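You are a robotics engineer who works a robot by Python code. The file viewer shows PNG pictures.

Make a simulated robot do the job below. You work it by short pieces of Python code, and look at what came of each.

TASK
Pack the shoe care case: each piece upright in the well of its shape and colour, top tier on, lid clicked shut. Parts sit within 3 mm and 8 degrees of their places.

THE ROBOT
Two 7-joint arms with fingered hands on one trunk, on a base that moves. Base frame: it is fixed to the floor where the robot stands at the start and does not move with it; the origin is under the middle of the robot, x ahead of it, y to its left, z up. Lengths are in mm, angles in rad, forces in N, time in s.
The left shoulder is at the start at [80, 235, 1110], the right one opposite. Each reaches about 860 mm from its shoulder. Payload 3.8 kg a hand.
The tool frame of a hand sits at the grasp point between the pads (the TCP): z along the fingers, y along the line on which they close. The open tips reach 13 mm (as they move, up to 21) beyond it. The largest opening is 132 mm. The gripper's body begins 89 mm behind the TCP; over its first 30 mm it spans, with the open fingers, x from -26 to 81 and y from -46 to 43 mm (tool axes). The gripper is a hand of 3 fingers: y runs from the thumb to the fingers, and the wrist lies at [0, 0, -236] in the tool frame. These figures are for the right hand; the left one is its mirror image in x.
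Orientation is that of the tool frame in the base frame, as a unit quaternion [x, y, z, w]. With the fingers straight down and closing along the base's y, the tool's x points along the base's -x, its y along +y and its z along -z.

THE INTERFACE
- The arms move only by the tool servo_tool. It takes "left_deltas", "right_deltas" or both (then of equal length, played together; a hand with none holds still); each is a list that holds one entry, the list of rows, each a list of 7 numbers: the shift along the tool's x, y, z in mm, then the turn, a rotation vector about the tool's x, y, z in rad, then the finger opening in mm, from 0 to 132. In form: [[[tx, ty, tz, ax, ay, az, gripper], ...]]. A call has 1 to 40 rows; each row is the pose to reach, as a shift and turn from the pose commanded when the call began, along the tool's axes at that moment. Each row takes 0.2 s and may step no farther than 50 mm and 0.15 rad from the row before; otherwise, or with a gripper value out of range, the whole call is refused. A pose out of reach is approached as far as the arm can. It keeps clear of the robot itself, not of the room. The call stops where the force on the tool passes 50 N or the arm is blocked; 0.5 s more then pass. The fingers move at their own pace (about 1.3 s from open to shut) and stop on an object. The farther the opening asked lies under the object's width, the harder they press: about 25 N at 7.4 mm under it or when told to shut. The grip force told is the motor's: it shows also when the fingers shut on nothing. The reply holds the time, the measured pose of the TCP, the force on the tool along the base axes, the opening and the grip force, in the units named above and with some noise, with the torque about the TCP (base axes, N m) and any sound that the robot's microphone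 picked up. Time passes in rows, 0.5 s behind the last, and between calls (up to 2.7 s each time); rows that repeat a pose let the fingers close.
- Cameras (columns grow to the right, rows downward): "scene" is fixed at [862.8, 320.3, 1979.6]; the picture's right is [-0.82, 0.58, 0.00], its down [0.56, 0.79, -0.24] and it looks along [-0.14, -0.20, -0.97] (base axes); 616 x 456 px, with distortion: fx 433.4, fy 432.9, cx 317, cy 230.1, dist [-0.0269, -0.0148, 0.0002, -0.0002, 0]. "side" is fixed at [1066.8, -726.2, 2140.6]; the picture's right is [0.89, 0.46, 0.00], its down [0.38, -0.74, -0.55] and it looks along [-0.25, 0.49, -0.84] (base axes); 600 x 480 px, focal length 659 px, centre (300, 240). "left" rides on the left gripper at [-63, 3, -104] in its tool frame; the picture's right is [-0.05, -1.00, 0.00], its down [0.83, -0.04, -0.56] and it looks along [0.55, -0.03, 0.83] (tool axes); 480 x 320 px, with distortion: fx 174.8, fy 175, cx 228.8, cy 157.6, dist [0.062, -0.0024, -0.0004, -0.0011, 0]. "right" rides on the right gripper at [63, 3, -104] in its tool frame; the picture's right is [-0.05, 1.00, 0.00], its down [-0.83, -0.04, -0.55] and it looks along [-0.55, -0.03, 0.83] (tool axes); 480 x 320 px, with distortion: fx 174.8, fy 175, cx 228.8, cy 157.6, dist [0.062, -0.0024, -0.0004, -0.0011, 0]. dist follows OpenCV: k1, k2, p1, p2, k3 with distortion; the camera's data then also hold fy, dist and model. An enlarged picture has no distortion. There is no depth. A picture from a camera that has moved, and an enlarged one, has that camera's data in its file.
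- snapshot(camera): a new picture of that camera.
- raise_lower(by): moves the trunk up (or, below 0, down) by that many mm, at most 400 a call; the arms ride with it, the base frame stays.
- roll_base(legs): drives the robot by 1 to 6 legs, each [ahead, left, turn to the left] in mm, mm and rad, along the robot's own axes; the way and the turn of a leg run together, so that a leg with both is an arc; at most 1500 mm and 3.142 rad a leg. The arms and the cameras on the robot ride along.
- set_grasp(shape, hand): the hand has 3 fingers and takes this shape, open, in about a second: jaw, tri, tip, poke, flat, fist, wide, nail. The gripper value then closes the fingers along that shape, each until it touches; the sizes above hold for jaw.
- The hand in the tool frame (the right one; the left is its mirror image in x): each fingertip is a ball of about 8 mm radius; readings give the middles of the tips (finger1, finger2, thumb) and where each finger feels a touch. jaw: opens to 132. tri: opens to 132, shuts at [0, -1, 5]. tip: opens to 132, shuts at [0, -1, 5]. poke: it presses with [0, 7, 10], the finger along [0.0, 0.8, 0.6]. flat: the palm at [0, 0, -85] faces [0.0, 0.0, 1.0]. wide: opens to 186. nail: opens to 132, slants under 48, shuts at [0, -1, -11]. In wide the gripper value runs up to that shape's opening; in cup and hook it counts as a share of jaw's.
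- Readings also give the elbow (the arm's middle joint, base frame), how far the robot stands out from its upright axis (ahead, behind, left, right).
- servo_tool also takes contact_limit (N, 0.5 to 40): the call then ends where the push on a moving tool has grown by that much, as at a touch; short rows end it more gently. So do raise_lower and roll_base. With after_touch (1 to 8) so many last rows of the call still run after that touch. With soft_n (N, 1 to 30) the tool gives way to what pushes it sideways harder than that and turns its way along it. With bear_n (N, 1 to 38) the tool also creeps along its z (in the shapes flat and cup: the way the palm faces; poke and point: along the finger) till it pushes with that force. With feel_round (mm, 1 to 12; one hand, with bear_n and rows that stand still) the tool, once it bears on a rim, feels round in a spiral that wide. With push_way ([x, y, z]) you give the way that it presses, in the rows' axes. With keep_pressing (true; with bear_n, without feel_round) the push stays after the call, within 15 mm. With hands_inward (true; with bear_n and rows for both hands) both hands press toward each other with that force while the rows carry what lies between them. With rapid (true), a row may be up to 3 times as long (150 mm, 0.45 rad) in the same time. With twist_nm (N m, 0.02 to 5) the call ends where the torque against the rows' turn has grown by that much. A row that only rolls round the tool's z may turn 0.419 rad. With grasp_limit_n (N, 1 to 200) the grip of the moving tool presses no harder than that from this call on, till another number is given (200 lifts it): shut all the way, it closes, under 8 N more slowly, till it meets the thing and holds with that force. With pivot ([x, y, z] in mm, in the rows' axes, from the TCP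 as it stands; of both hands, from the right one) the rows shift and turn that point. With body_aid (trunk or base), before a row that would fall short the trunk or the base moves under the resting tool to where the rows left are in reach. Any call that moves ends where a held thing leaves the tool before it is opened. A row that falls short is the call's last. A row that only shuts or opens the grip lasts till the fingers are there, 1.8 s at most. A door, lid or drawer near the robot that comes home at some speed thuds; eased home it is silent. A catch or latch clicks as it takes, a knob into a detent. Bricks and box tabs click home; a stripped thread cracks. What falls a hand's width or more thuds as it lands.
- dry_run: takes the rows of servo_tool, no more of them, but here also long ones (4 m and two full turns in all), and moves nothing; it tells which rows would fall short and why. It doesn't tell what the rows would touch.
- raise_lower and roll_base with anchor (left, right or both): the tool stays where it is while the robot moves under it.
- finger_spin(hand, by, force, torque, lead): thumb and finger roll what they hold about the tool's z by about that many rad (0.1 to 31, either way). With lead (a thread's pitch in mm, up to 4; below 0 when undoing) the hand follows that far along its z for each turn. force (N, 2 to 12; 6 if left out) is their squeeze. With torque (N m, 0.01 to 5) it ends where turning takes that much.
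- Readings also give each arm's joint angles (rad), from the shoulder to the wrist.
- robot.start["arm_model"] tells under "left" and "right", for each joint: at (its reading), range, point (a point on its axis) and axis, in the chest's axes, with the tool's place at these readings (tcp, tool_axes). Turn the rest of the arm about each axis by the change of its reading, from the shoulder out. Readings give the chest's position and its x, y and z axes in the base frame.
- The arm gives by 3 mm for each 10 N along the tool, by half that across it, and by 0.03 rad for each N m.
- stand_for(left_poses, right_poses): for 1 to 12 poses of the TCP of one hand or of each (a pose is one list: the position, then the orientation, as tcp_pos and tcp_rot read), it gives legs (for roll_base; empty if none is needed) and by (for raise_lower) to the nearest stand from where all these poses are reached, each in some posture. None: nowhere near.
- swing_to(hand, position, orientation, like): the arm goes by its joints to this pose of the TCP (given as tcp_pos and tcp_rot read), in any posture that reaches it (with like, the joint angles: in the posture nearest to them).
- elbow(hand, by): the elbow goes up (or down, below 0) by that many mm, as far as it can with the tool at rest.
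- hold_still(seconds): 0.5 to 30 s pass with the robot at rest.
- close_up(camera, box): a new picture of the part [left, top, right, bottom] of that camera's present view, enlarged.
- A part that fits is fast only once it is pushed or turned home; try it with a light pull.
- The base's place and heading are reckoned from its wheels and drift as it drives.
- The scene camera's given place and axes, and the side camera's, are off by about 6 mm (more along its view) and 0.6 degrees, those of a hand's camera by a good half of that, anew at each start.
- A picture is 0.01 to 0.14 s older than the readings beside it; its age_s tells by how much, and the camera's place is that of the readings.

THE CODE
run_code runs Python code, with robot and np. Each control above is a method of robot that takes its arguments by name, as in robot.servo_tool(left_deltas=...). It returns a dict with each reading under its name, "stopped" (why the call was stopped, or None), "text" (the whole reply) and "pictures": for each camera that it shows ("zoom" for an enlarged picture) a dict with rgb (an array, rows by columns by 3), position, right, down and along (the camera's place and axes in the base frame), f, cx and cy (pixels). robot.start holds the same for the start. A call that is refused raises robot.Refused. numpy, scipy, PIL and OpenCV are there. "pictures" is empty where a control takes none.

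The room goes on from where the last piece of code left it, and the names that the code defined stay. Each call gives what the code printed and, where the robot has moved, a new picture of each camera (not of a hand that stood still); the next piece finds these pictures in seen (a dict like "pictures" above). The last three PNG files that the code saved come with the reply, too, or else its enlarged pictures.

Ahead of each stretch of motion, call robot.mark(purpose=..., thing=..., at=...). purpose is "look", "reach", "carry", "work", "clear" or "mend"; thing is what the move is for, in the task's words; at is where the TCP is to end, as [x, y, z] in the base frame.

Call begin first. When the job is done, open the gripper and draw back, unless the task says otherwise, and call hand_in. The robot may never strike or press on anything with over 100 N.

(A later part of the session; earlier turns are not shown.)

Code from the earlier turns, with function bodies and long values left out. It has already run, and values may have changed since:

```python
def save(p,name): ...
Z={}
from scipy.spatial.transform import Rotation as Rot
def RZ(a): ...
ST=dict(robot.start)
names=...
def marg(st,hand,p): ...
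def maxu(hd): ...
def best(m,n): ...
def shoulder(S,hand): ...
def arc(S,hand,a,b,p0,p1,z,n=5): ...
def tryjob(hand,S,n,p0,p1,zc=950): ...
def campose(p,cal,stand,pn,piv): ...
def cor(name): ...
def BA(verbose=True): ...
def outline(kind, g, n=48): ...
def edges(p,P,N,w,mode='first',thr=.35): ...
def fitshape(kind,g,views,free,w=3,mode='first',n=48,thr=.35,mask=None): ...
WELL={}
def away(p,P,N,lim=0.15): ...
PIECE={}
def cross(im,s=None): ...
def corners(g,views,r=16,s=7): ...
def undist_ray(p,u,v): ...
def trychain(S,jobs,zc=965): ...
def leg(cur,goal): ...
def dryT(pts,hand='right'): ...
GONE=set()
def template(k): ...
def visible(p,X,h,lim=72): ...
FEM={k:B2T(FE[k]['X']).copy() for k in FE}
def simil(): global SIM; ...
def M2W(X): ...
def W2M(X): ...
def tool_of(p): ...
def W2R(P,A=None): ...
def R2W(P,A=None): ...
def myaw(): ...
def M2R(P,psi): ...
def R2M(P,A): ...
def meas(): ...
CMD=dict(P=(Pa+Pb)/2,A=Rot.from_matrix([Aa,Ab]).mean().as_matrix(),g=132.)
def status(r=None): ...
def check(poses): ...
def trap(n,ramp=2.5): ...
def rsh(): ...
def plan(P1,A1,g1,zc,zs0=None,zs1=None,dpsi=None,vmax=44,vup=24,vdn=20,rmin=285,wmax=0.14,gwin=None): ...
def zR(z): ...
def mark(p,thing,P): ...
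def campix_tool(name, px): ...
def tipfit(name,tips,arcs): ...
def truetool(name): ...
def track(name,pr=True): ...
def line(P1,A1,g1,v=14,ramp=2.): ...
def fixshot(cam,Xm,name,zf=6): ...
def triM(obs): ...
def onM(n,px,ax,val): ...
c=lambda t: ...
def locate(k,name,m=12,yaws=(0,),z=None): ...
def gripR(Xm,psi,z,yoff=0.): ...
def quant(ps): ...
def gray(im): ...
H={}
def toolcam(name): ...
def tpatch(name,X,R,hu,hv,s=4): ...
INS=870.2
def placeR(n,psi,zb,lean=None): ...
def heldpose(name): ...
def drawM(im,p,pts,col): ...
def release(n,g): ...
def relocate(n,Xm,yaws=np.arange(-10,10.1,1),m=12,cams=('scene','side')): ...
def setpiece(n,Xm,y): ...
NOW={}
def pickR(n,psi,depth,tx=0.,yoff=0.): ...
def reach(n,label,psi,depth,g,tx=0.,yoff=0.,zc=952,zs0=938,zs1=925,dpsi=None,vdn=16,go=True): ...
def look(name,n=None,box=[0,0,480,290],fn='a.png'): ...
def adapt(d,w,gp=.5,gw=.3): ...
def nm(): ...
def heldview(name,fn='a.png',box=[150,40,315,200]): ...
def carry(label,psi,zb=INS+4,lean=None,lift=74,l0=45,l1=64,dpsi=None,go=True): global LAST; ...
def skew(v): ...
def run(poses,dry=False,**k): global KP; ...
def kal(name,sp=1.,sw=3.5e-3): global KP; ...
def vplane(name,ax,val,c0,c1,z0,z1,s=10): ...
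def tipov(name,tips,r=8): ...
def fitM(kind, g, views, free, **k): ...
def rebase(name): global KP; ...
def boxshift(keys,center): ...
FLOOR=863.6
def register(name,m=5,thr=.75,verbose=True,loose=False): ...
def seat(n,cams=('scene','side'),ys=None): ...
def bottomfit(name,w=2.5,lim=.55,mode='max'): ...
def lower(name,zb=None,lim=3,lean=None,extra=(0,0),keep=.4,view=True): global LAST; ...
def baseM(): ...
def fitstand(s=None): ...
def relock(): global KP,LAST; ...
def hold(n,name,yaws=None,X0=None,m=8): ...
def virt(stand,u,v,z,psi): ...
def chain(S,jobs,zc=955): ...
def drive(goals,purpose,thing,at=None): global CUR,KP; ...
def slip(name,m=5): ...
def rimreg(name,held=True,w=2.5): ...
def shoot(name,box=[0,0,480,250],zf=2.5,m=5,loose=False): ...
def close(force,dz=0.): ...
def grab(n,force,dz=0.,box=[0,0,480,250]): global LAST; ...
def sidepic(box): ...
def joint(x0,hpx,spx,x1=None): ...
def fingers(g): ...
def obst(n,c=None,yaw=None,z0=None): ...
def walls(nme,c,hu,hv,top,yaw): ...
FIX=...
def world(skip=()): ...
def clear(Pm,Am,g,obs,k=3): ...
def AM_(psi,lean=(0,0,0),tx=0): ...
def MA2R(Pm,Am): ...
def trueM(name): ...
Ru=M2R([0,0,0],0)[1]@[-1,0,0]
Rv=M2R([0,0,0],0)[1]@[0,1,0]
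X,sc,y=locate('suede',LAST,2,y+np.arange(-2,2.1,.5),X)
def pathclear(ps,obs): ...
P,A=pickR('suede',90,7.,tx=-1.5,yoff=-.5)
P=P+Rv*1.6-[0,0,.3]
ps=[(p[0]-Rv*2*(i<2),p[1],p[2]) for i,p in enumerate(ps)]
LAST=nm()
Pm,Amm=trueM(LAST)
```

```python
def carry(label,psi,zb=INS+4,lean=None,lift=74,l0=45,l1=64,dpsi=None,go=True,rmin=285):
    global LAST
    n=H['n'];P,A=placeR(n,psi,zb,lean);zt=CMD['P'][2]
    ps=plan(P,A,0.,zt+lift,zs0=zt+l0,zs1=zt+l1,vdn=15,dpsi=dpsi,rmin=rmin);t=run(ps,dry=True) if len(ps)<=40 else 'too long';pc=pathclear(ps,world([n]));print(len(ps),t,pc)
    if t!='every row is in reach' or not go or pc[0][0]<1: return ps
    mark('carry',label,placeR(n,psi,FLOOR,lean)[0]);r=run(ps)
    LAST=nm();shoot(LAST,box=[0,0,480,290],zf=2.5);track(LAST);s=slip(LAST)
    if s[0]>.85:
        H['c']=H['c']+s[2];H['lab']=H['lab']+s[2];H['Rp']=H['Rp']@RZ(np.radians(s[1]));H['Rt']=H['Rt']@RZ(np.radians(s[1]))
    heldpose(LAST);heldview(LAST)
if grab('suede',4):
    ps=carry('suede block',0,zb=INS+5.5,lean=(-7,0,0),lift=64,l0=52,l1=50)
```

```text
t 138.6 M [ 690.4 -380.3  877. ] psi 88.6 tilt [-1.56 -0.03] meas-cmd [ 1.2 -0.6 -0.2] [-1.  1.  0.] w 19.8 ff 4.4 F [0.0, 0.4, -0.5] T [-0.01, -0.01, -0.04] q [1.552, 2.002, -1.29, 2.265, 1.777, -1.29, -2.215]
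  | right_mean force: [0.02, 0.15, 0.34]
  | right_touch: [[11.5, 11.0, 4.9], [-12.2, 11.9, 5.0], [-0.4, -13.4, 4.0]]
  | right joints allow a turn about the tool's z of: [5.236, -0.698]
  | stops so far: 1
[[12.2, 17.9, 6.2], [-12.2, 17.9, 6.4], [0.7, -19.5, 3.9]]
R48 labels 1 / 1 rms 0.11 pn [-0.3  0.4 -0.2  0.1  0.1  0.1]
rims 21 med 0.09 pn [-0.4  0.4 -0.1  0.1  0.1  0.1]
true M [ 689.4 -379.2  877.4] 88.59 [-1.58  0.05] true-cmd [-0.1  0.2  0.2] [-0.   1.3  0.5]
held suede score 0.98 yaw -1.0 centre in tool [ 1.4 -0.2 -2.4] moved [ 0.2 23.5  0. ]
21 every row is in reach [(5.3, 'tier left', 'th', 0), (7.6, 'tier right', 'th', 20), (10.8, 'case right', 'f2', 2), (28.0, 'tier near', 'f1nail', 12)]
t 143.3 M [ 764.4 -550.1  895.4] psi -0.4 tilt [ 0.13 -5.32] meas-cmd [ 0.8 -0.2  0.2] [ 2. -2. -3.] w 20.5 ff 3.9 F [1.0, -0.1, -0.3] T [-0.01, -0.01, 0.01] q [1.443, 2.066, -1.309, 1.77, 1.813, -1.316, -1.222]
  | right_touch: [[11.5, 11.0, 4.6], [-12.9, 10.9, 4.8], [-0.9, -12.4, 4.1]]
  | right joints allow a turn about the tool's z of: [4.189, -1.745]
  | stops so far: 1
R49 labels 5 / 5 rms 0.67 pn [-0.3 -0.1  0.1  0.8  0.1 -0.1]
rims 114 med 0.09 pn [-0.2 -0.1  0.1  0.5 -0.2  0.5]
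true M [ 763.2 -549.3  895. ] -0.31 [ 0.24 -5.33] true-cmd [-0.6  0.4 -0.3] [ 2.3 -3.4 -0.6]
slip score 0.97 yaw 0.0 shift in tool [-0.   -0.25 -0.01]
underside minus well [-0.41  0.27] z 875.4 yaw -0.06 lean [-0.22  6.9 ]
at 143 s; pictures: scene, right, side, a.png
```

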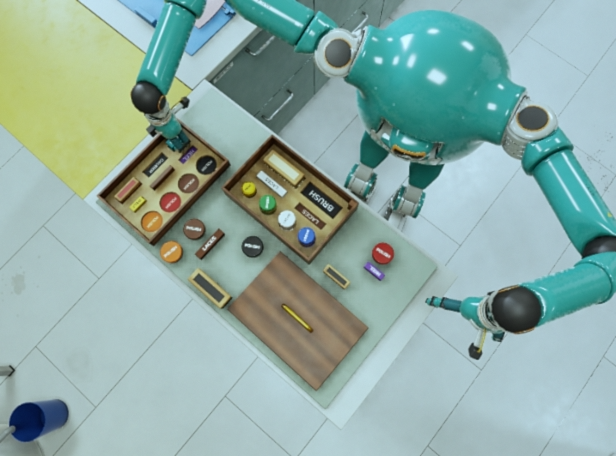

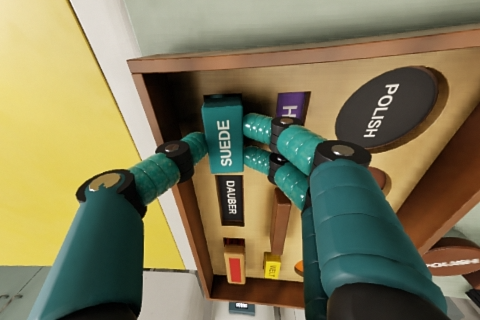

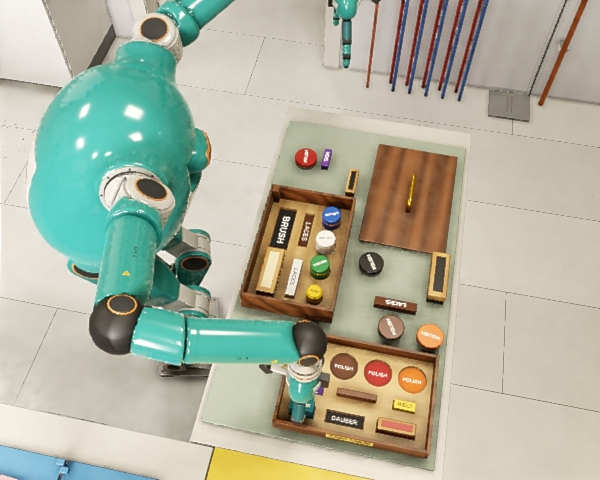

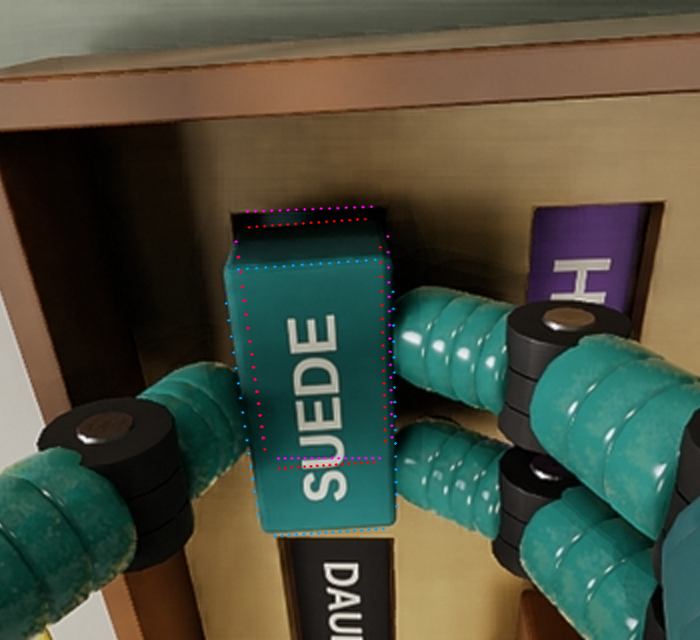

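```python
r=lower(LAST,866.0,lim=2.5,lean=(-7,0,0),extra=(0,-.2),keep=.6)
Pm,Amm=trueM(LAST);print(clear(Pm,Amm,20,world(['suede'])),clear(Pm,Amm,25.5,world(['suede'])))
# plan the tins' grips in the tier
def tinclear(n,psi,obs,depth=8,lean=(0,0,0),zb=864.2):
    A=AM_(psi,lean);Rl=Rot.from_rotvec(np.radians(lean)).as_matrix();g=WELL[n]
    Pm=np.array([g[0],g[1],zb])+Rl@[0,0,22.2-depth]-A@[0,.7,4.6]
    return [clear(Pm,A,gg,obs,1)[0] for gg in(49,55.5)]
allob=lambda skip:FIX+[obst(n) for n in names if n not in skip]
for n,skip in(('polish_o',['polish_r']),('polish_o',[]),('polish_r',['polish_b','polish_o']),('polish_r',['polish_b']),('polish_b',['polish_k']),('polish_b',[]),('polish_k',[])):
    ob=allob([n]+skip);res=sorted([(tinclear(n,p,ob)[1],p) for p in range(-225,125,5)],reverse=True)
    print(n,skip,[(p,c[0]) for c,p in res[:12]])
```

```text
underside minus well [-0.41  0.27] z 875.4 yaw -0.06 lean [-0.22  6.9 ]
move [ 0.3 -0.2 -9.4] [-0.  0.  0.]
t 144.6 M [ 765.9 -550.5  884.4] psi -0.4 tilt [ 0.13 -5.32] meas-cmd [ 2.2  0.  -1.4] [ 2. -2. -3.] w 20.5 ff 3.7 F [0.0, 0.5, -0.9] T [0.01, -0.01, 0.01] q [1.429, 2.056, -1.321, 1.765, 1.808, -1.29, -1.223]
  | right_touch: [[10.9, 11.7, 4.8], [-11.7, 11.0, 5.2], [0.1, -13.2, 4.4]]
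  | right joints allow a turn about the tool's z of: [4.189, -1.745]
  | stops so far: 1
R50 labels 2 / 2 rms 0.34 pn [-1.2  0.9  0.7  0.2  0.   0.5]
rims 96 med 0.1 pn [-1.3  0.9  0.6  0.4 -0.2  0.4]
true M [ 764.5 -551.   885.2] -0.32 [ 0.21 -5.28] true-cmd [ 0.9 -0.8 -0.5] [ 2.8 -2.5 -0.8]
slip score 0.97 yaw 0.0 shift in tool [0. 0. 0.]
underside minus well [ 0.9  -1.43] z 865.7 yaw -0.07 lean [-0.19  6.86]
[(0.3, 'tier insert', 'f1nail'), (2.2, 'tier right', 'th'), (12.8, 'mat', 'f1nail')] [(0.1, 'tier insert', 'f1nail'), (0.3, 'tier right', 'th'), (12.6, 'mat', 'f1nail')]
polish_o ['polish_r'] [(-220, 0.1), (-215, -0.2), (-225, -0.7), (-210, -2.1), (-150, -3.5), (-205, -3.8), (-155, -3.9), (50, -4.0), (-200, -5.1), (55, -5.1), (-160, -5.2), (45, -6.0)]
polish_o [] [(-220, 0.1), (-215, -0.2), (-225, -0.7), (-210, -2.1), (-150, -3.5), (-205, -3.8), (-155, -3.9), (50, -4.0), (-200, -5.1), (55, -5.1), (-160, -5.2), (45, -6.0)]
polish_r ['polish_b', 'polish_o'] [(120, 0.1), (115, 0.1), (110, 0.1), (105, 0.1), (100, 0.1), (95, 0.1), (90, 0.1), (85, 0.1), (80, 0.1), (75, 0.1), (70, 0.1), (65, 0.1)]
polish_r ['polish_b'] [(120, 0.1), (115, 0.1), (65, 0.1), (60, 0.1), (-135, 0.1), (-140, 0.1), (-220, 0.1), (-225, 0.1), (-130, 0.1), (-215, -0.2), (70, -0.2), (-145, -0.4)]
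polish_b ['polish_k'] [(120, 0.1), (115, 0.1), (65, 0.1), (60, 0.1), (-135, 0.1), (-140, 0.1), (-220, 0.1), (-225, 0.1), (-130, 0.1), (-215, -0.2), (70, -0.3), (-145, -0.4)]
polish_b [] [(-135, 0.1), (-140, 0.1), (-220, 0.1), (-225, 0.1), (-130, 0.1), (-215, -0.2), (-145, -0.4), (-210, -2.2), (-150, -2.3), (-125, -2.4), (55, -2.4), (-55, -2.6)]
polish_k [] [(-140, 0.1), (-135, -0.3), (-145, -0.4), (-150, -2.3), (-130, -2.8), (-210, -3.6), (-205, -3.8), (-50, -3.8), (-155, -4.0), (-125, -4.9), (-55, -5.1), (-200, -5.1)]
at 145 s; pictures: scene, right, side, a.png
```

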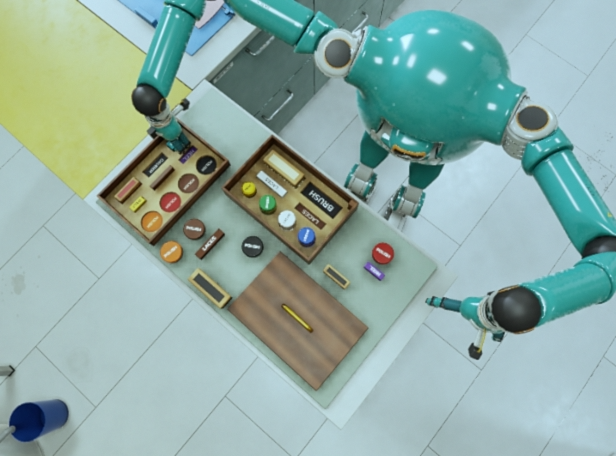

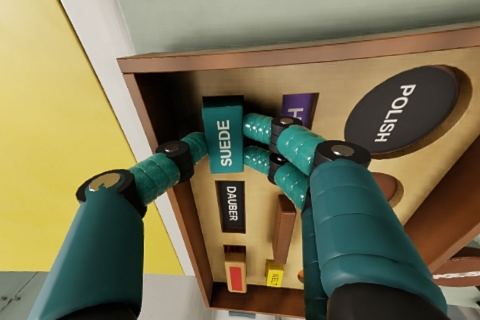

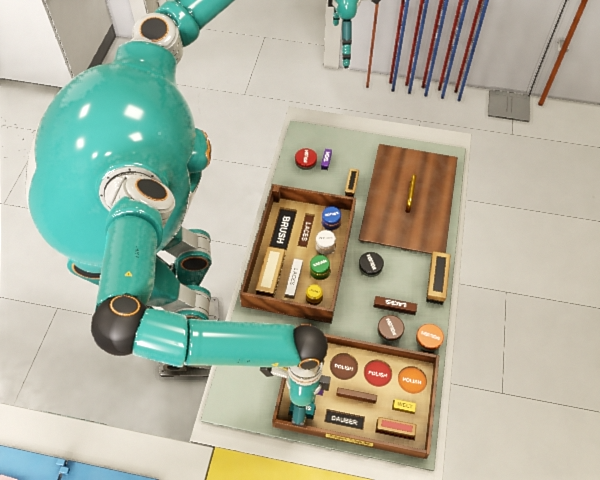

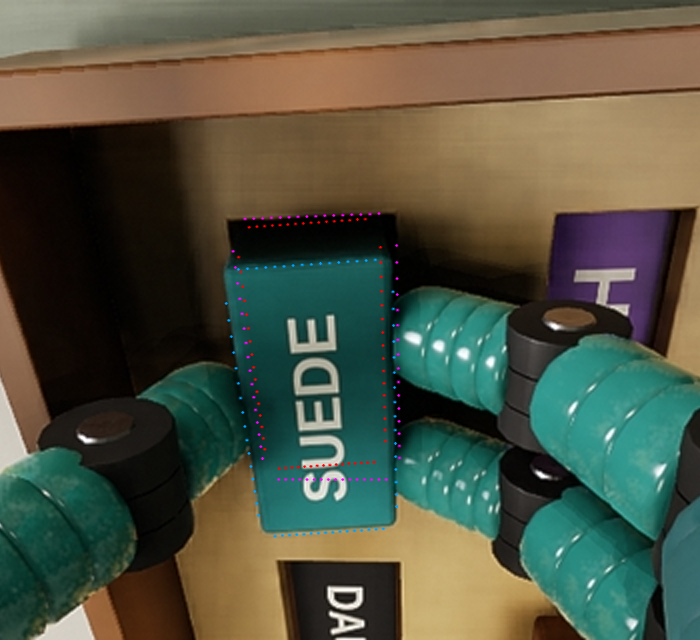

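```python
def reach(n,label,psi,depth,g,tx=0.,yoff=0.,zc=952,zs0=938,zs1=925,dpsi=None,vdn=16,go=True,rmin=285,minc=.5):
    P,A=pickR(n,psi,depth,tx,yoff);P=P-[0,0,.2]
    ps=quant(plan(P,A,g,zR(zc),zs0=zR(zs0),zs1=zR(zs1),dpsi=dpsi,vdn=vdn,rmin=rmin));t=run(ps,dry=True) if len(ps)<=40 else 'too long'
    pc=pathclear(ps,[o for o in world() if o[0]!=H['n']]);print(len(ps),t,pc)
    if t!='every row is in reach' or not go or min([c[0] for c in pc if c[3]>1]+[9])<minc: return ps
    mark('reach',label,P);run(ps);GONE.add(n)
kal(LAST);release('suede block',26);GONE.add('w_suede')
ps=reach('polish_r','red polish tin',-10,7.6,68,tx=-.7,yoff=.7,zc=948,zs0=922,zs1=925)
if ps is None:
    seat('suede');LAST=nm();look(LAST,'polish_r');kal(LAST)
```

```text
t 145.4 M [ 765.9 -550.5  884.6] psi -0.4 tilt [ 0.25 -5.34] meas-cmd [ 2.1  0.1 -1.1] [ 2. -3. -3.] w 23.9 ff 0.0 F [-0.5, 1.3, 0.7] T [0.02, -0.01, -0.02] q [1.429, 2.056, -1.321, 1.765, 1.808, -1.29, -1.223]
  | right_mean force: [-0.08, -0.24, 0.2]
  | right joints allow a turn about the tool's z of: [4.189, -1.745]
  | stops so far: 1
24 every row is in reach [(2.3, 'tier right', 'th', 0), (5.8, 'mat', 'thnail', 23), (7.6, 'polish_r', 'f2', 22), (18.2, 'case right', 'f2nail', 7)]
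t 150.7 M [636.8  78.5 875.6] psi -9.7 tilt [-0.02  0.47] meas-cmd [-1.6 -1.1 -1.2] [-4.  1.  6.] w 67.6 ff 0.0 F [-0.2, 0.5, -0.2] T [0.03, 0.0, -0.03] q [1.957, 0.531, -1.302, 1.738, 1.599, -1.55, 0.492]
  | right joints allow a turn about the tool's z of: [2.443, -3.491]
  | stops so far: 1
suede yaw 270.0 top minus seated [ 0.7 -0.3  0.3] [0.0, 0.0]
R51 labels 2 / 2 rms 0.38 pn [0.7 0.7 0.3 0.3 0.  0. ]
rims: too few
true M [638.5  77.8 875.4] -9.53 [0.1  0.54] true-cmd [ 0.2 -1.4 -1.4] [-2.7 -0.4  8.2]
label score 0.97 yaw 0.0 centre in tool [ 0.1  2.1 -4.5] moved [-0.1 -0.  -0. ]
at 151 s; pictures: scene, right, side, a.png
```

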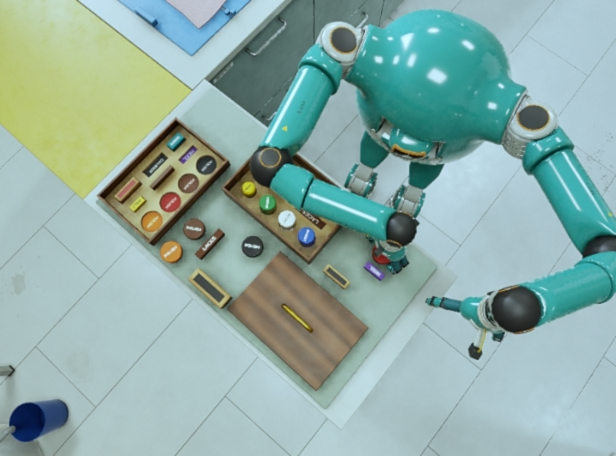

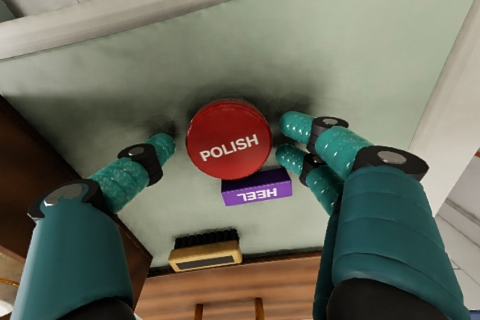

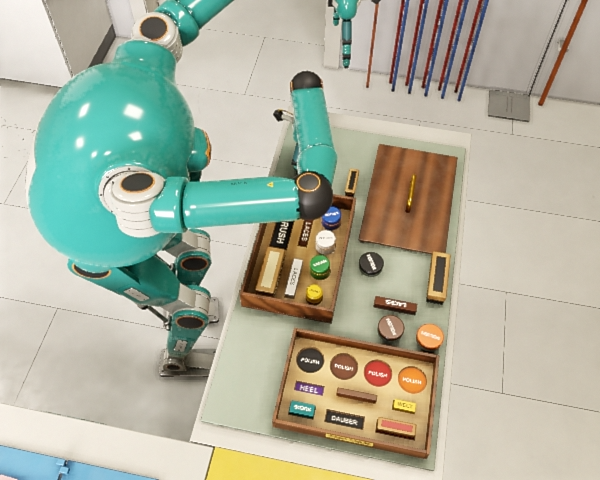

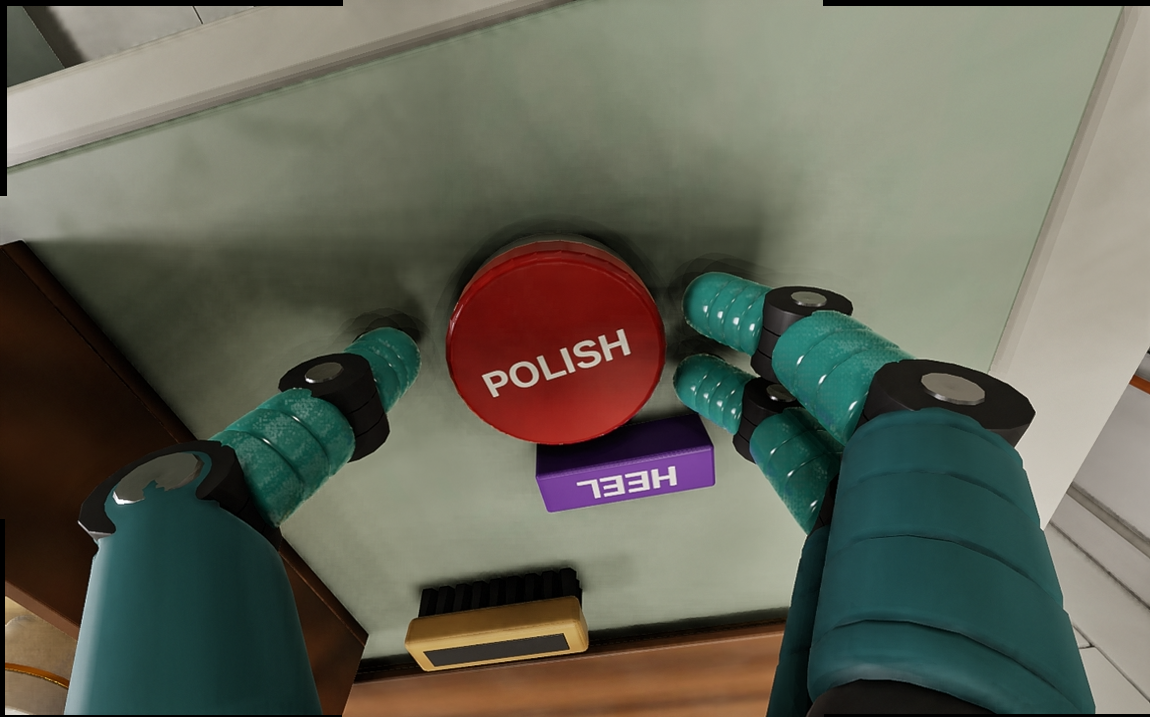

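```python
import inspect
mark('reach','red polish tin',CMD['P']+[0,0,1.2])
print(grab('polish_r',7.5,dz=1.2)); save(Z[LAST],'a.png')
```

```text
t 152.3 M [636.9  77.6 875.8] psi -9.7 tilt [-0.02  0.47] meas-cmd [-1.  -1.6 -1.6] [-4.  2.  5.] w 50.6 ff 7.4 F [-0.1, -0.4, -0.6] T [-0.02, 0.01, 0.03] q [1.957, 0.531, -1.302, 1.737, 1.6, -1.552, 0.492]
  | right_touch: [[9.5, 28.0, 4.0], [-9.9, 27.5, 5.2], [1.1, -27.4, 3.7]]
  | right joints allow a turn about the tool's z of: [2.443, -3.491]
  | stops so far: 1
[[12.1, 33.7, 5.1], [-11.7, 33.0, 4.8], [0.0, -33.0, 3.8]]
R52 labels 1 / 1 rms 0.31 pn [ 0.5  1.6  0.9  0.3 -0.3  0.2]
rims: too few
true M [638.5  77.8 876.2] -9.57 [0.07 0.54] true-cmd [ 0.4 -1.  -1.2] [-2.1  0.5  6.8]
held polish_r score 0.98 yaw -0.25 centre in tool [ 0.   1.2 -3.7] moved [-0.1 -0.9 -0. ]
True
at 152 s; pictures: scene, right, side, a.png
```

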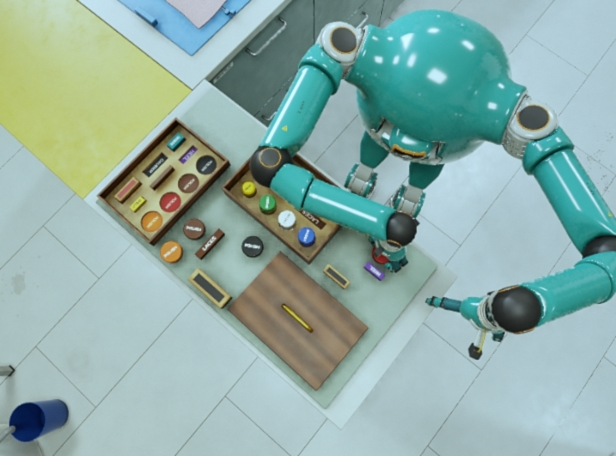

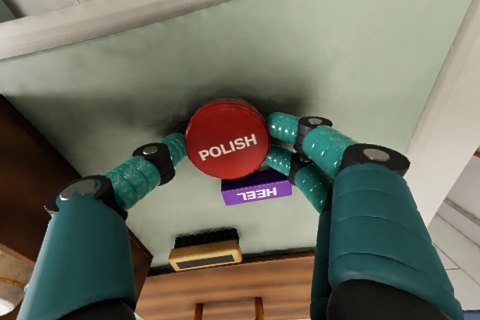

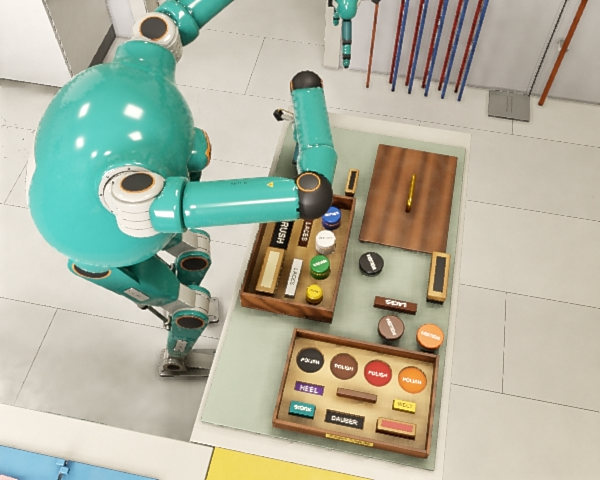

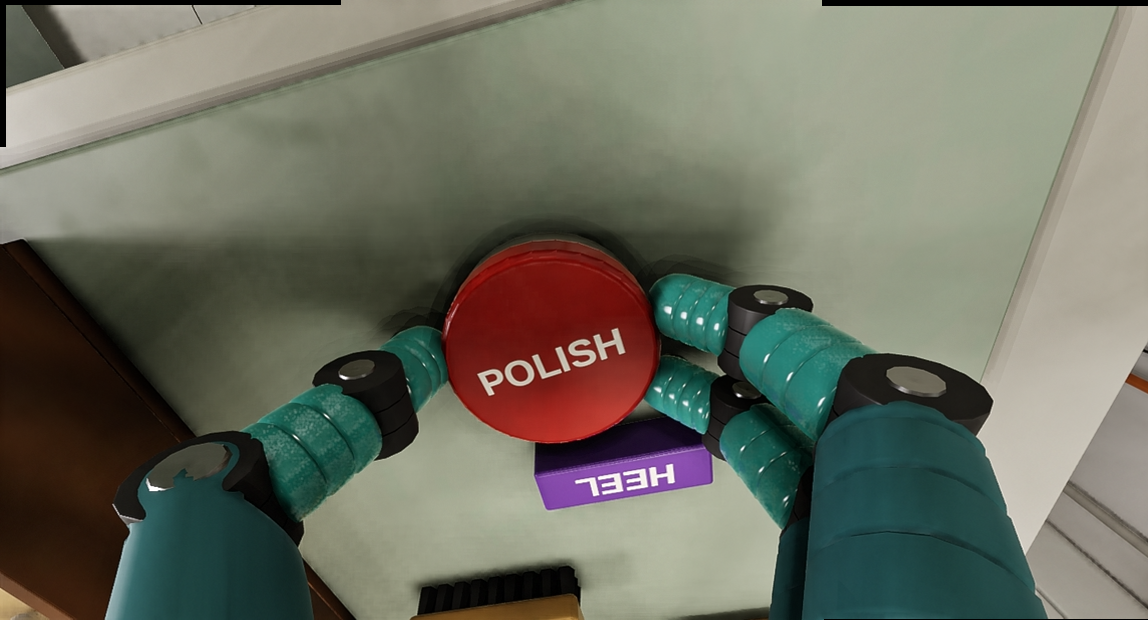

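```python
print({n:WELL[n].round(1) for n in WELL if n.startswith('polish')})
for lean in [(0,0,0),(0,-3,0),(0,3,0),(3,0,0),(-3,0,0)]:
    print(lean,[ (psi,tinclear('polish_r',psi,allob(['polish_r','polish_k','polish_b','polish_o']),8.3,lean,864.2)) for psi in (-90,0)])
ps=carry('red polish tin',-90,lift=76,l1=60,go=False)
```

```text
{'polish_r': array([ 897.2, -443.7,  870.2,    0. ,   29.3,   29. ]), 'polish_k': array([ 756.8, -444.2,  870.2,    0. ,   29.4,   29. ]), 'polish_b': array([ 827. , -443.9,  870.1,    0. ,   29.3,   29. ]), 'polish_o': array([ 967.4, -443.4,  870.2,    0. ,   29.4,   29. ])}
(0, 0, 0) [(-90, [(-0.2, 'tier insert', 'f1nail'), (-0.2, 'tier insert', 'f1nail')]), (0, [(-8.4, 'tier left', 'f1'), (-9.9, 'tier left', 'f1')])]
(0, -3, 0) [(-90, [(-2.2, 'tier insert', 'thnail'), (-2.4, 'tier insert', 'thnail')]), (0, [(-8.4, 'tier left', 'f1'), (-10.0, 'tier left', 'f1')])]
(0, 3, 0) [(-90, [(-2.1, 'tier insert', 'f1nail'), (-2.3, 'tier insert', 'f1nail')]), (0, [(-8.3, 'tier left', 'f2'), (-9.9, 'tier left', 'f1')])]
(3, 0, 0) [(-90, [(-0.8, 'tier insert', 'f2nail'), (-0.8, 'tier insert', 'f2nail')]), (0, [(-5.8, 'tier left', 'f1'), (-7.9, 'tier left', 'f1')])]
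(-3, 0, 0) [(-90, [(-0.8, 'tier insert', 'f1nail'), (-0.8, 'tier insert', 'f1nail')]), (0, [(-10.1, 'tier left', 'f1'), (-11.6, 'tier left', 'f1')])]
23 every row is in reach [(9.4, 'tier insert', 'thnail', 22), (9.6, 'mat', 'thnail', 0), (19.5, 'heel', 'f2', 1), (25.2, 'case left', 'thnail', 6)]
at 152 s; pictures: scene, side
```

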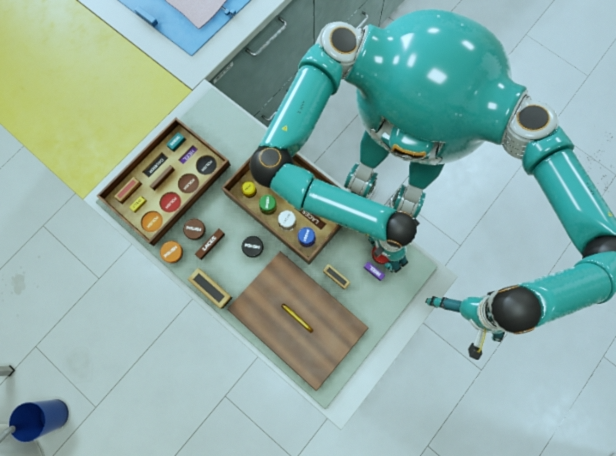

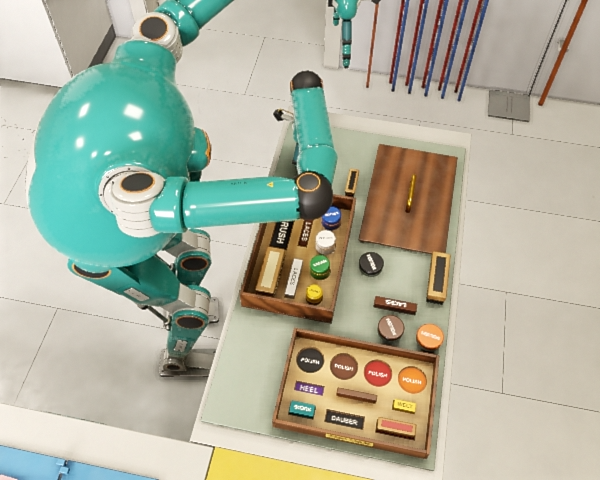

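```python
carry('red polish tin',-90,lift=76,l1=60)
```

```text
23 every row is in reach [(9.4, 'tier insert', 'thnail', 22), (9.6, 'mat', 'thnail', 0), (19.5, 'heel', 'f2', 1), (25.2, 'case left', 'thnail', 6)]
t 157.4 M [ 895.3 -443.5  893.9] psi -89.8 tilt [ 0.88 -0.19] meas-cmd [-0.7 -0.   1.2] [-2. -6.  4.] w 49.7 ff 7.3 F [0.3, 0.1, -1.2] T [0.02, 0.0, -0.01] q [1.628, 1.597, -1.255, 1.346, 1.751, -1.492, 0.405]
  | right_touch: [[9.3, 28.1, 5.2], [-9.7, 27.0, 4.9], [1.0, -25.6, 4.0]]
  | right joints allow a turn about the tool's z of: [2.618, -3.316]
  | stops so far: 1
R53 labels 3 / 3 rms 0.38 pn [-0.  -0.2 -0.1 -0.3 -0.2 -0.4]
rims 138 med 0.09 pn [ 0.  -0.2 -0.2 -0.8  0.  -1.1]
true M [ 894.1 -444.7  893.7] -89.75 [ 0.81 -0.31] true-cmd [-1.5 -1.4  1. ] [-4.7 -5.8  4.4]
slip score 0.98 yaw 0.0 shift in tool [0.04 0.25 0.  ]
underside minus well [-1.52 -1.09] z 875.2 yaw 9.57 lean [-0.26  0.34]
at 157 s; pictures: scene, right, side, a.png
```

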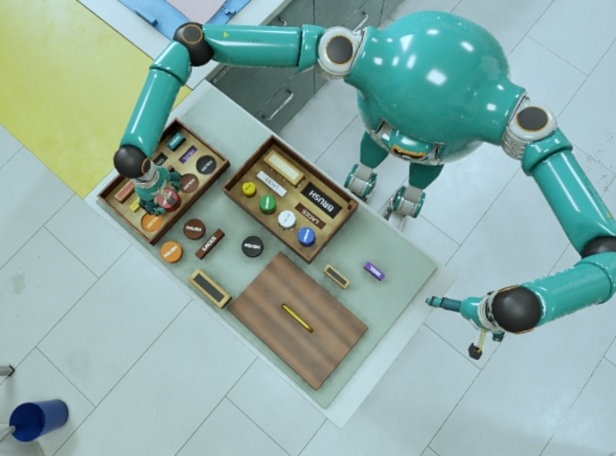

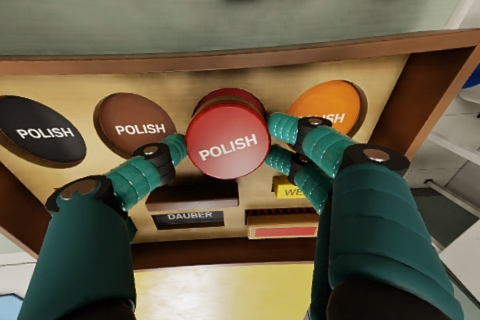

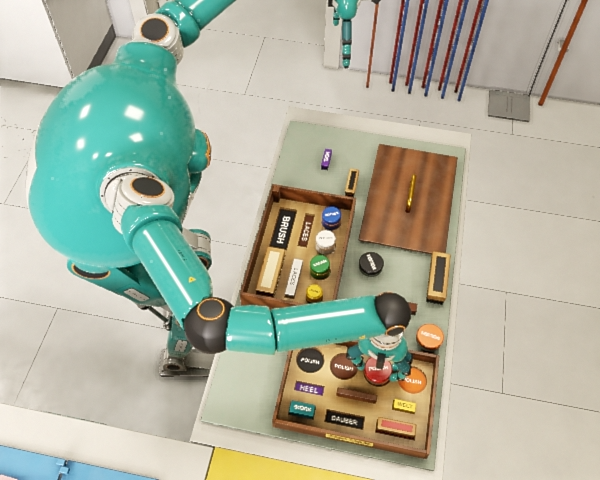

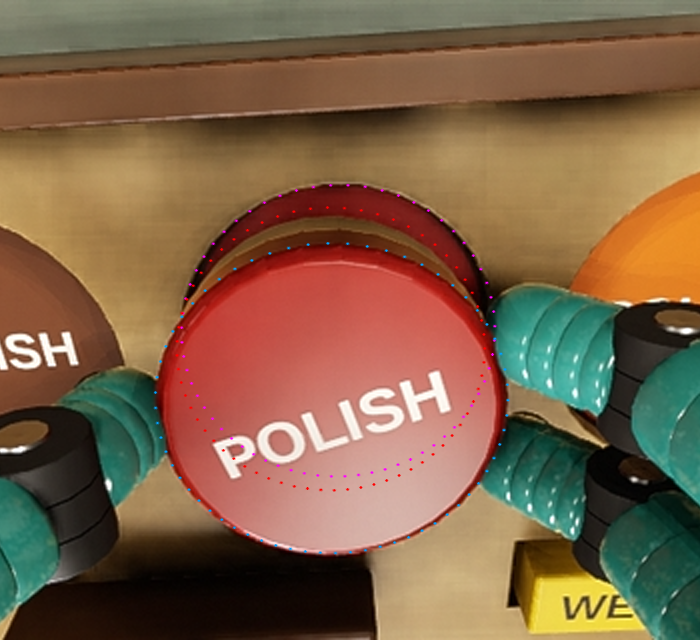

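```python
r=lower(LAST,864.6,3,keep=.6)
```

```text
underside minus well [-1.52 -1.09] z 875.2 yaw 9.57 lean [-0.26  0.34]
move [  0.7   0.9 -10.2] [ 0.  0. -0.]
t 158.9 M [ 898.  -443.1  883. ] psi -89.7 tilt [0.43 0.19] meas-cmd [1.4 0.3 0.3] [3. 3. 5.] w 49.7 ff 7.6 F [-0.7, -0.1, -0.5] T [0.02, -0.03, -0.03] q [1.611, 1.578, -1.257, 1.323, 1.754, -1.477, 0.394]
  | right_touch: [[9.6, 27.9, 4.9], [-10.1, 27.1, 5.5], [1.4, -26.1, 4.2]]
  | right joints allow a turn about the tool's z of: [2.618, -3.316]
  | stops so far: 1
R54 labels 4 / 4 rms 0.44 pn [-1.4  0.   1.4 -0.7  0.4 -0.2]
rims 84 med 0.05 pn [-1.5  0.1  1.4 -1.4  0.4  0.2]
true M [ 897.2 -443.2  883.8] -89.8 [0.5  0.11] true-cmd [ 0.7 -0.   1.1] [1.5 1.7 3.5]
slip score 0.98 yaw 0.0 shift in tool [0. 0. 0.]
underside minus well [1.5 0.5] z 865.3 yaw 9.53 lean [ 0.05 -0.08]
at 159 s; pictures: scene, right, side, a.png
```

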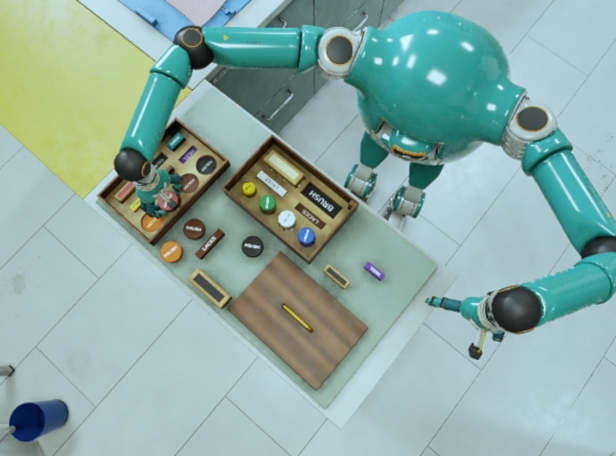

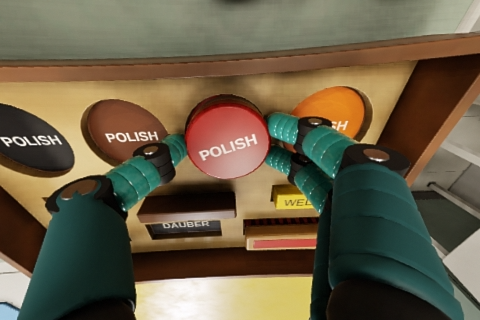

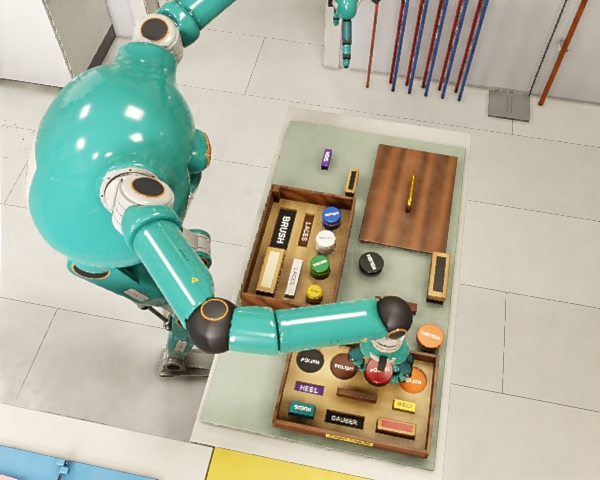

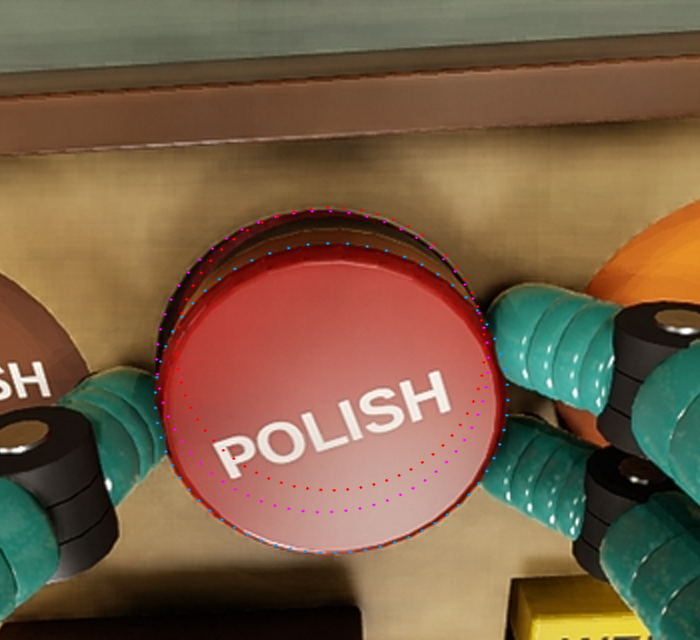

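```python
kal(LAST);release('red polish tin',57);GONE.add('w_polish_r')
print(NOW['heel'],PIECE['heel'],WELL['heel'],WELL['dauber_k'],NOW['dauber_k'],PIECE['dauber_k'])
ps=reach('heel','purple heel box',-90,6.6,32,tx=-1.5,yoff=-.5,go=False)
LAST=nm();shoot(LAST,box=[0,0,480,230],zf=2.5);track(LAST);save(Z[LAST],'a.png')
```

```text
t 160.0 M [ 897.7 -442.9  883.2] psi -89.7 tilt [0.43 0.19] meas-cmd [1.  0.4 0.4] [2. 3. 5.] w 56.0 ff 0.0 F [0.5, -0.8, -0.6] T [0.01, 0.01, 0.02] q [1.611, 1.578, -1.255, 1.325, 1.754, -1.478, 0.396]
  | right_mean force: [-0.23, 0.17, -0.37]
  | right joints allow a turn about the tool's z of: [2.618, -3.316]
  | stops so far: 1
(array([688.79832038,  91.12752718, 875.95589371]), 0.0, array([688.71475646,  91.79920608, 875.95589371])) [ 6.88798320e+02  9.11275272e+01  8.75355894e+02 -4.53121945e-03
  8.80000000e+00  2.78000000e+01] [ 7.67068294e+02 -5.04372676e+02  8.70212546e+02  3.95057735e-03
  2.94512678e+01  1.03769549e+01] [ 8.47443183e+02 -5.52136947e+02  8.70228854e+02  4.73994513e-03
  3.85190211e+01  1.33789181e+01] (array([764.09042477,  26.93357164, 883.32995238]), 0.0, array([764.01270887,  27.1789294 , 883.32995238])) [7.64090425e+02 2.69335716e+01 8.83344315e+02 1.60164212e-03
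 6.51815786e+00 2.95096461e+01]
24 every row is in reach [(2.3, 'tier insert', 'thnail', 0), (2.6, 'mat', 'thnail', 23), (7.9, 'heel', 'th', 22), (23.4, 'case far', 'thnail', 9)]
R55 labels 4 / 4 rms 0.42 pn [-1.3 -0.2  1.3 -0.7  0.4 -0.2]
rims 74 med 0.02 pn [-1.3 -0.1  1.3 -1.2  0.5  0.1]
true M [ 897.1 -443.2  883.8] -89.77 [0.49 0.12] true-cmd [ 0.5 -0.   1. ] [1.5 1.8 3.7]
at 160 s; pictures: scene, right, side, a.png
```

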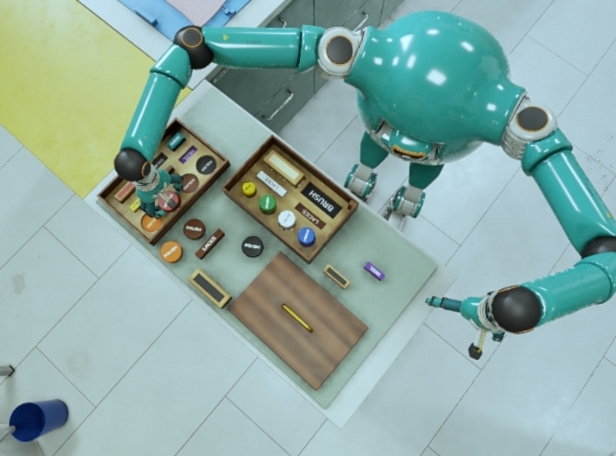

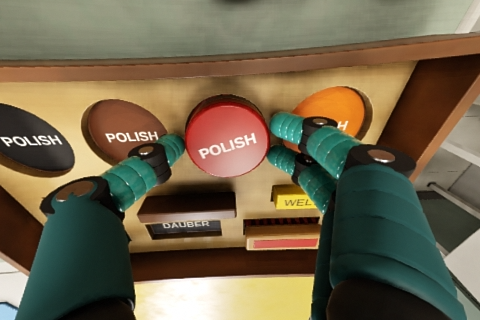

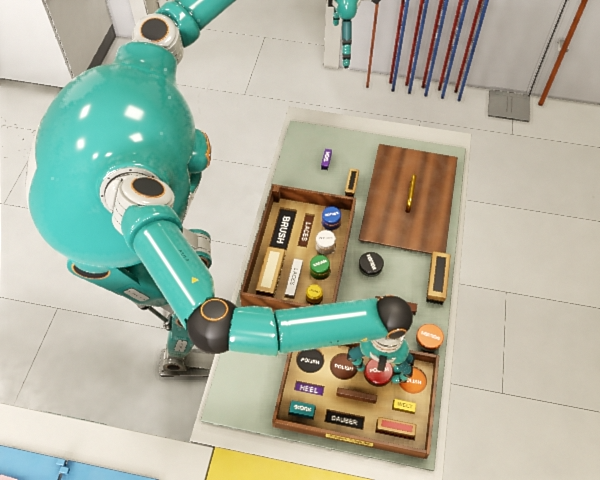

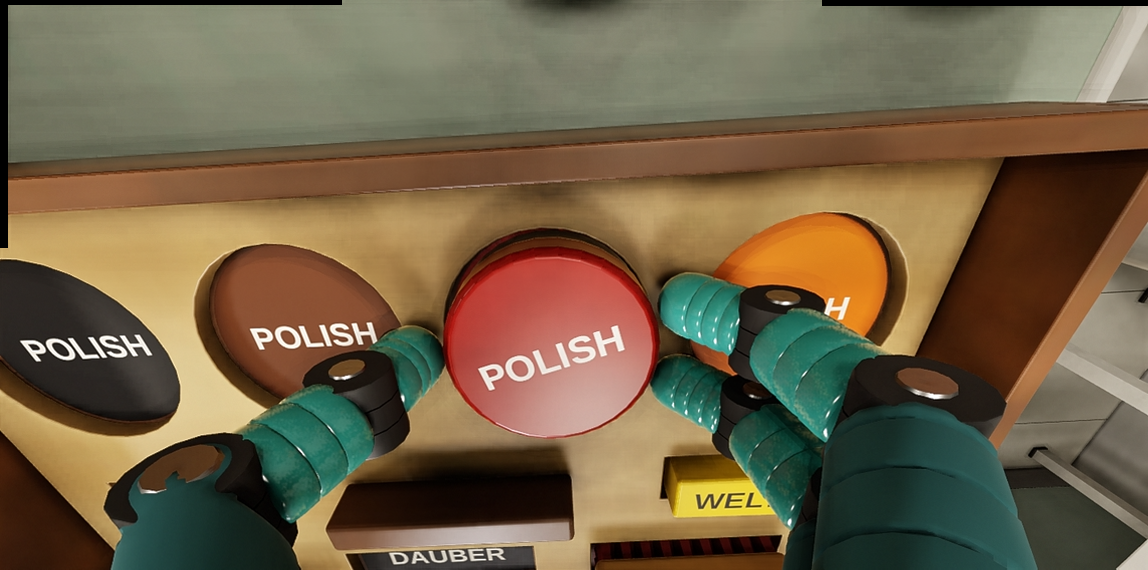

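```python
obs=world(['heel'])
g=WELL['heel']
for psi in (0,-180):
    for gg in (13,22):
        print(psi,gg,clear([g[0],g[1],866.6+18.2-6.6+4.6],AM_(psi,tx=-1.5),gg,obs,3))
ps=reach('heel','purple heel box',-90,6.6,32,tx=-1.5,yoff=-.5)
if ps is None:
    LAST=nm();look(LAST,'heel');kal(LAST);seat('polish_r')
```

```text
0 13 [(-0.6, 'tier insert', 'thnail'), (6.2, 'suede', 'th'), (11.9, 'mat', 'thnail')]
0 22 [(-0.7, 'tier insert', 'thnail'), (2.8, 'suede', 'th'), (11.8, 'mat', 'thnail')]
-180 13 [(-0.6, 'tier insert', 'thnail'), (4.8, 'suede', 'f1'), (11.9, 'mat', 'thnail')]
-180 22 [(-0.7, 'tier insert', 'thnail'), (1.9, 'suede', 'f1'), (11.8, 'mat', 'thnail')]
24 every row is in reach [(2.3, 'tier insert', 'thnail', 0), (2.6, 'mat', 'thnail', 23), (7.9, 'heel', 'th', 22), (23.4, 'case far', 'thnail', 9)]
t 165.1 M [688.7  90.6 873.7] psi -90.2 tilt [1.4  0.07] meas-cmd [-0.3 -0.6 -0.1] [1. 2. 1.] w 33.3 ff 0.0 F [-0.2, -0.3, 0.4] T [0.0, 0.0, 0.01] q [1.99, 0.511, -1.344, 1.552, 1.602, -1.532, 1.74]
  | right joints allow a turn about the tool's z of: [1.222, -4.712]
  | stops so far: 1
no labels
rims: too few
true M [690.   91.5 874.4] -90.25 [1.52 0.12] true-cmd [0.7 0.6 0.6] [2.2 0.2 0.2]
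label score 0.97 yaw 0.0 centre in tool [-1.2 -1.2 -1.6] moved [-0.  -0.8 -0. ]
polish_r yaw 278.5 top minus seated [1.  0.6 0.2] [0.0, 0.0]
at 165 s; pictures: scene, right, side, a.png
```

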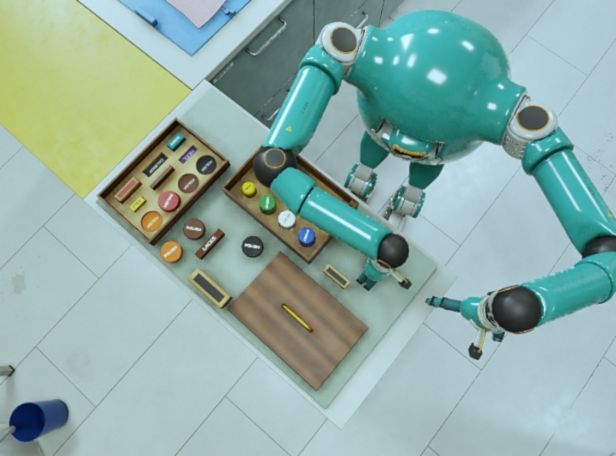

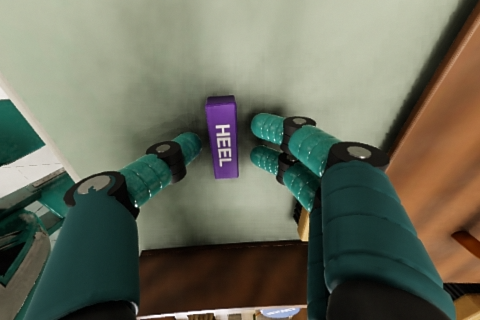

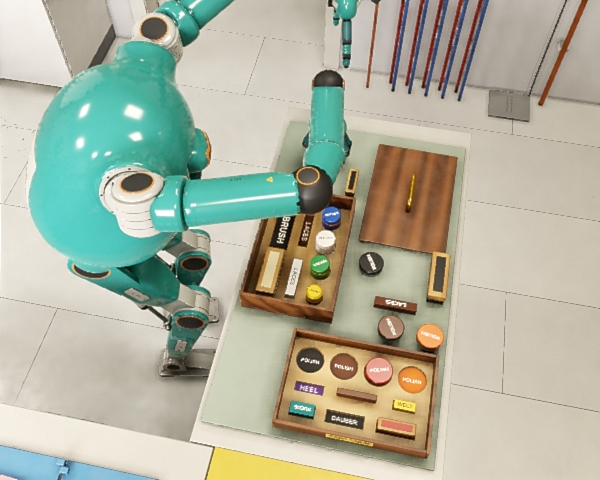

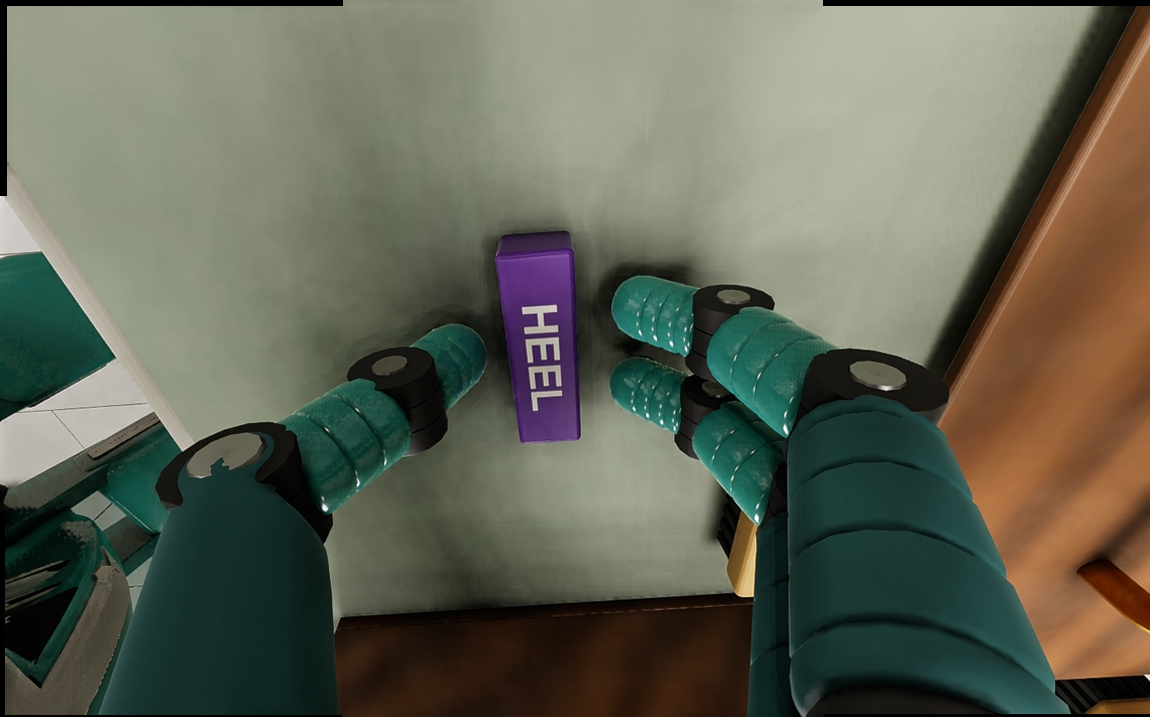

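```python
print(grab('heel',3.5,dz=-.5)); save(Z[LAST],'a.png')
```

```text
t 166.6 M [689.1  92.6 872. ] psi -90.2 tilt [1.4  0.07] meas-cmd [-0.6  1.3 -1.5] [1. 2. 1.] w 15.9 ff 3.8 F [0.5, 1.0, 0.3] T [-0.03, 0.02, -0.04] q [1.99, 0.51, -1.344, 1.552, 1.6, -1.531, 1.74]
  | right_touch: [[11.5, 11.8, 5.0], [-10.9, 11.2, 4.6], [0.5, -7.0, 4.0]]
  | right joints allow a turn about the tool's z of: [1.222, -4.712]
  | stops so far: 1
[[12.0, 16.8, 5.0], [-12.7, 16.9, 5.3], [0.2, -15.3, 3.3]]
no labels
rims: too few
true M [690.5  91.5 871.8] -90.33 [1.55 0.06] true-cmd [ 1.   0.6 -1.6] [ 1.2 -0.6 -1.1]
held heel score 0.96 yaw -0.75 centre in tool [-0.5  2.  -4.1] moved [ 3.7 -0.2  0. ]
True
at 167 s; pictures: scene, right, side, a.png
```

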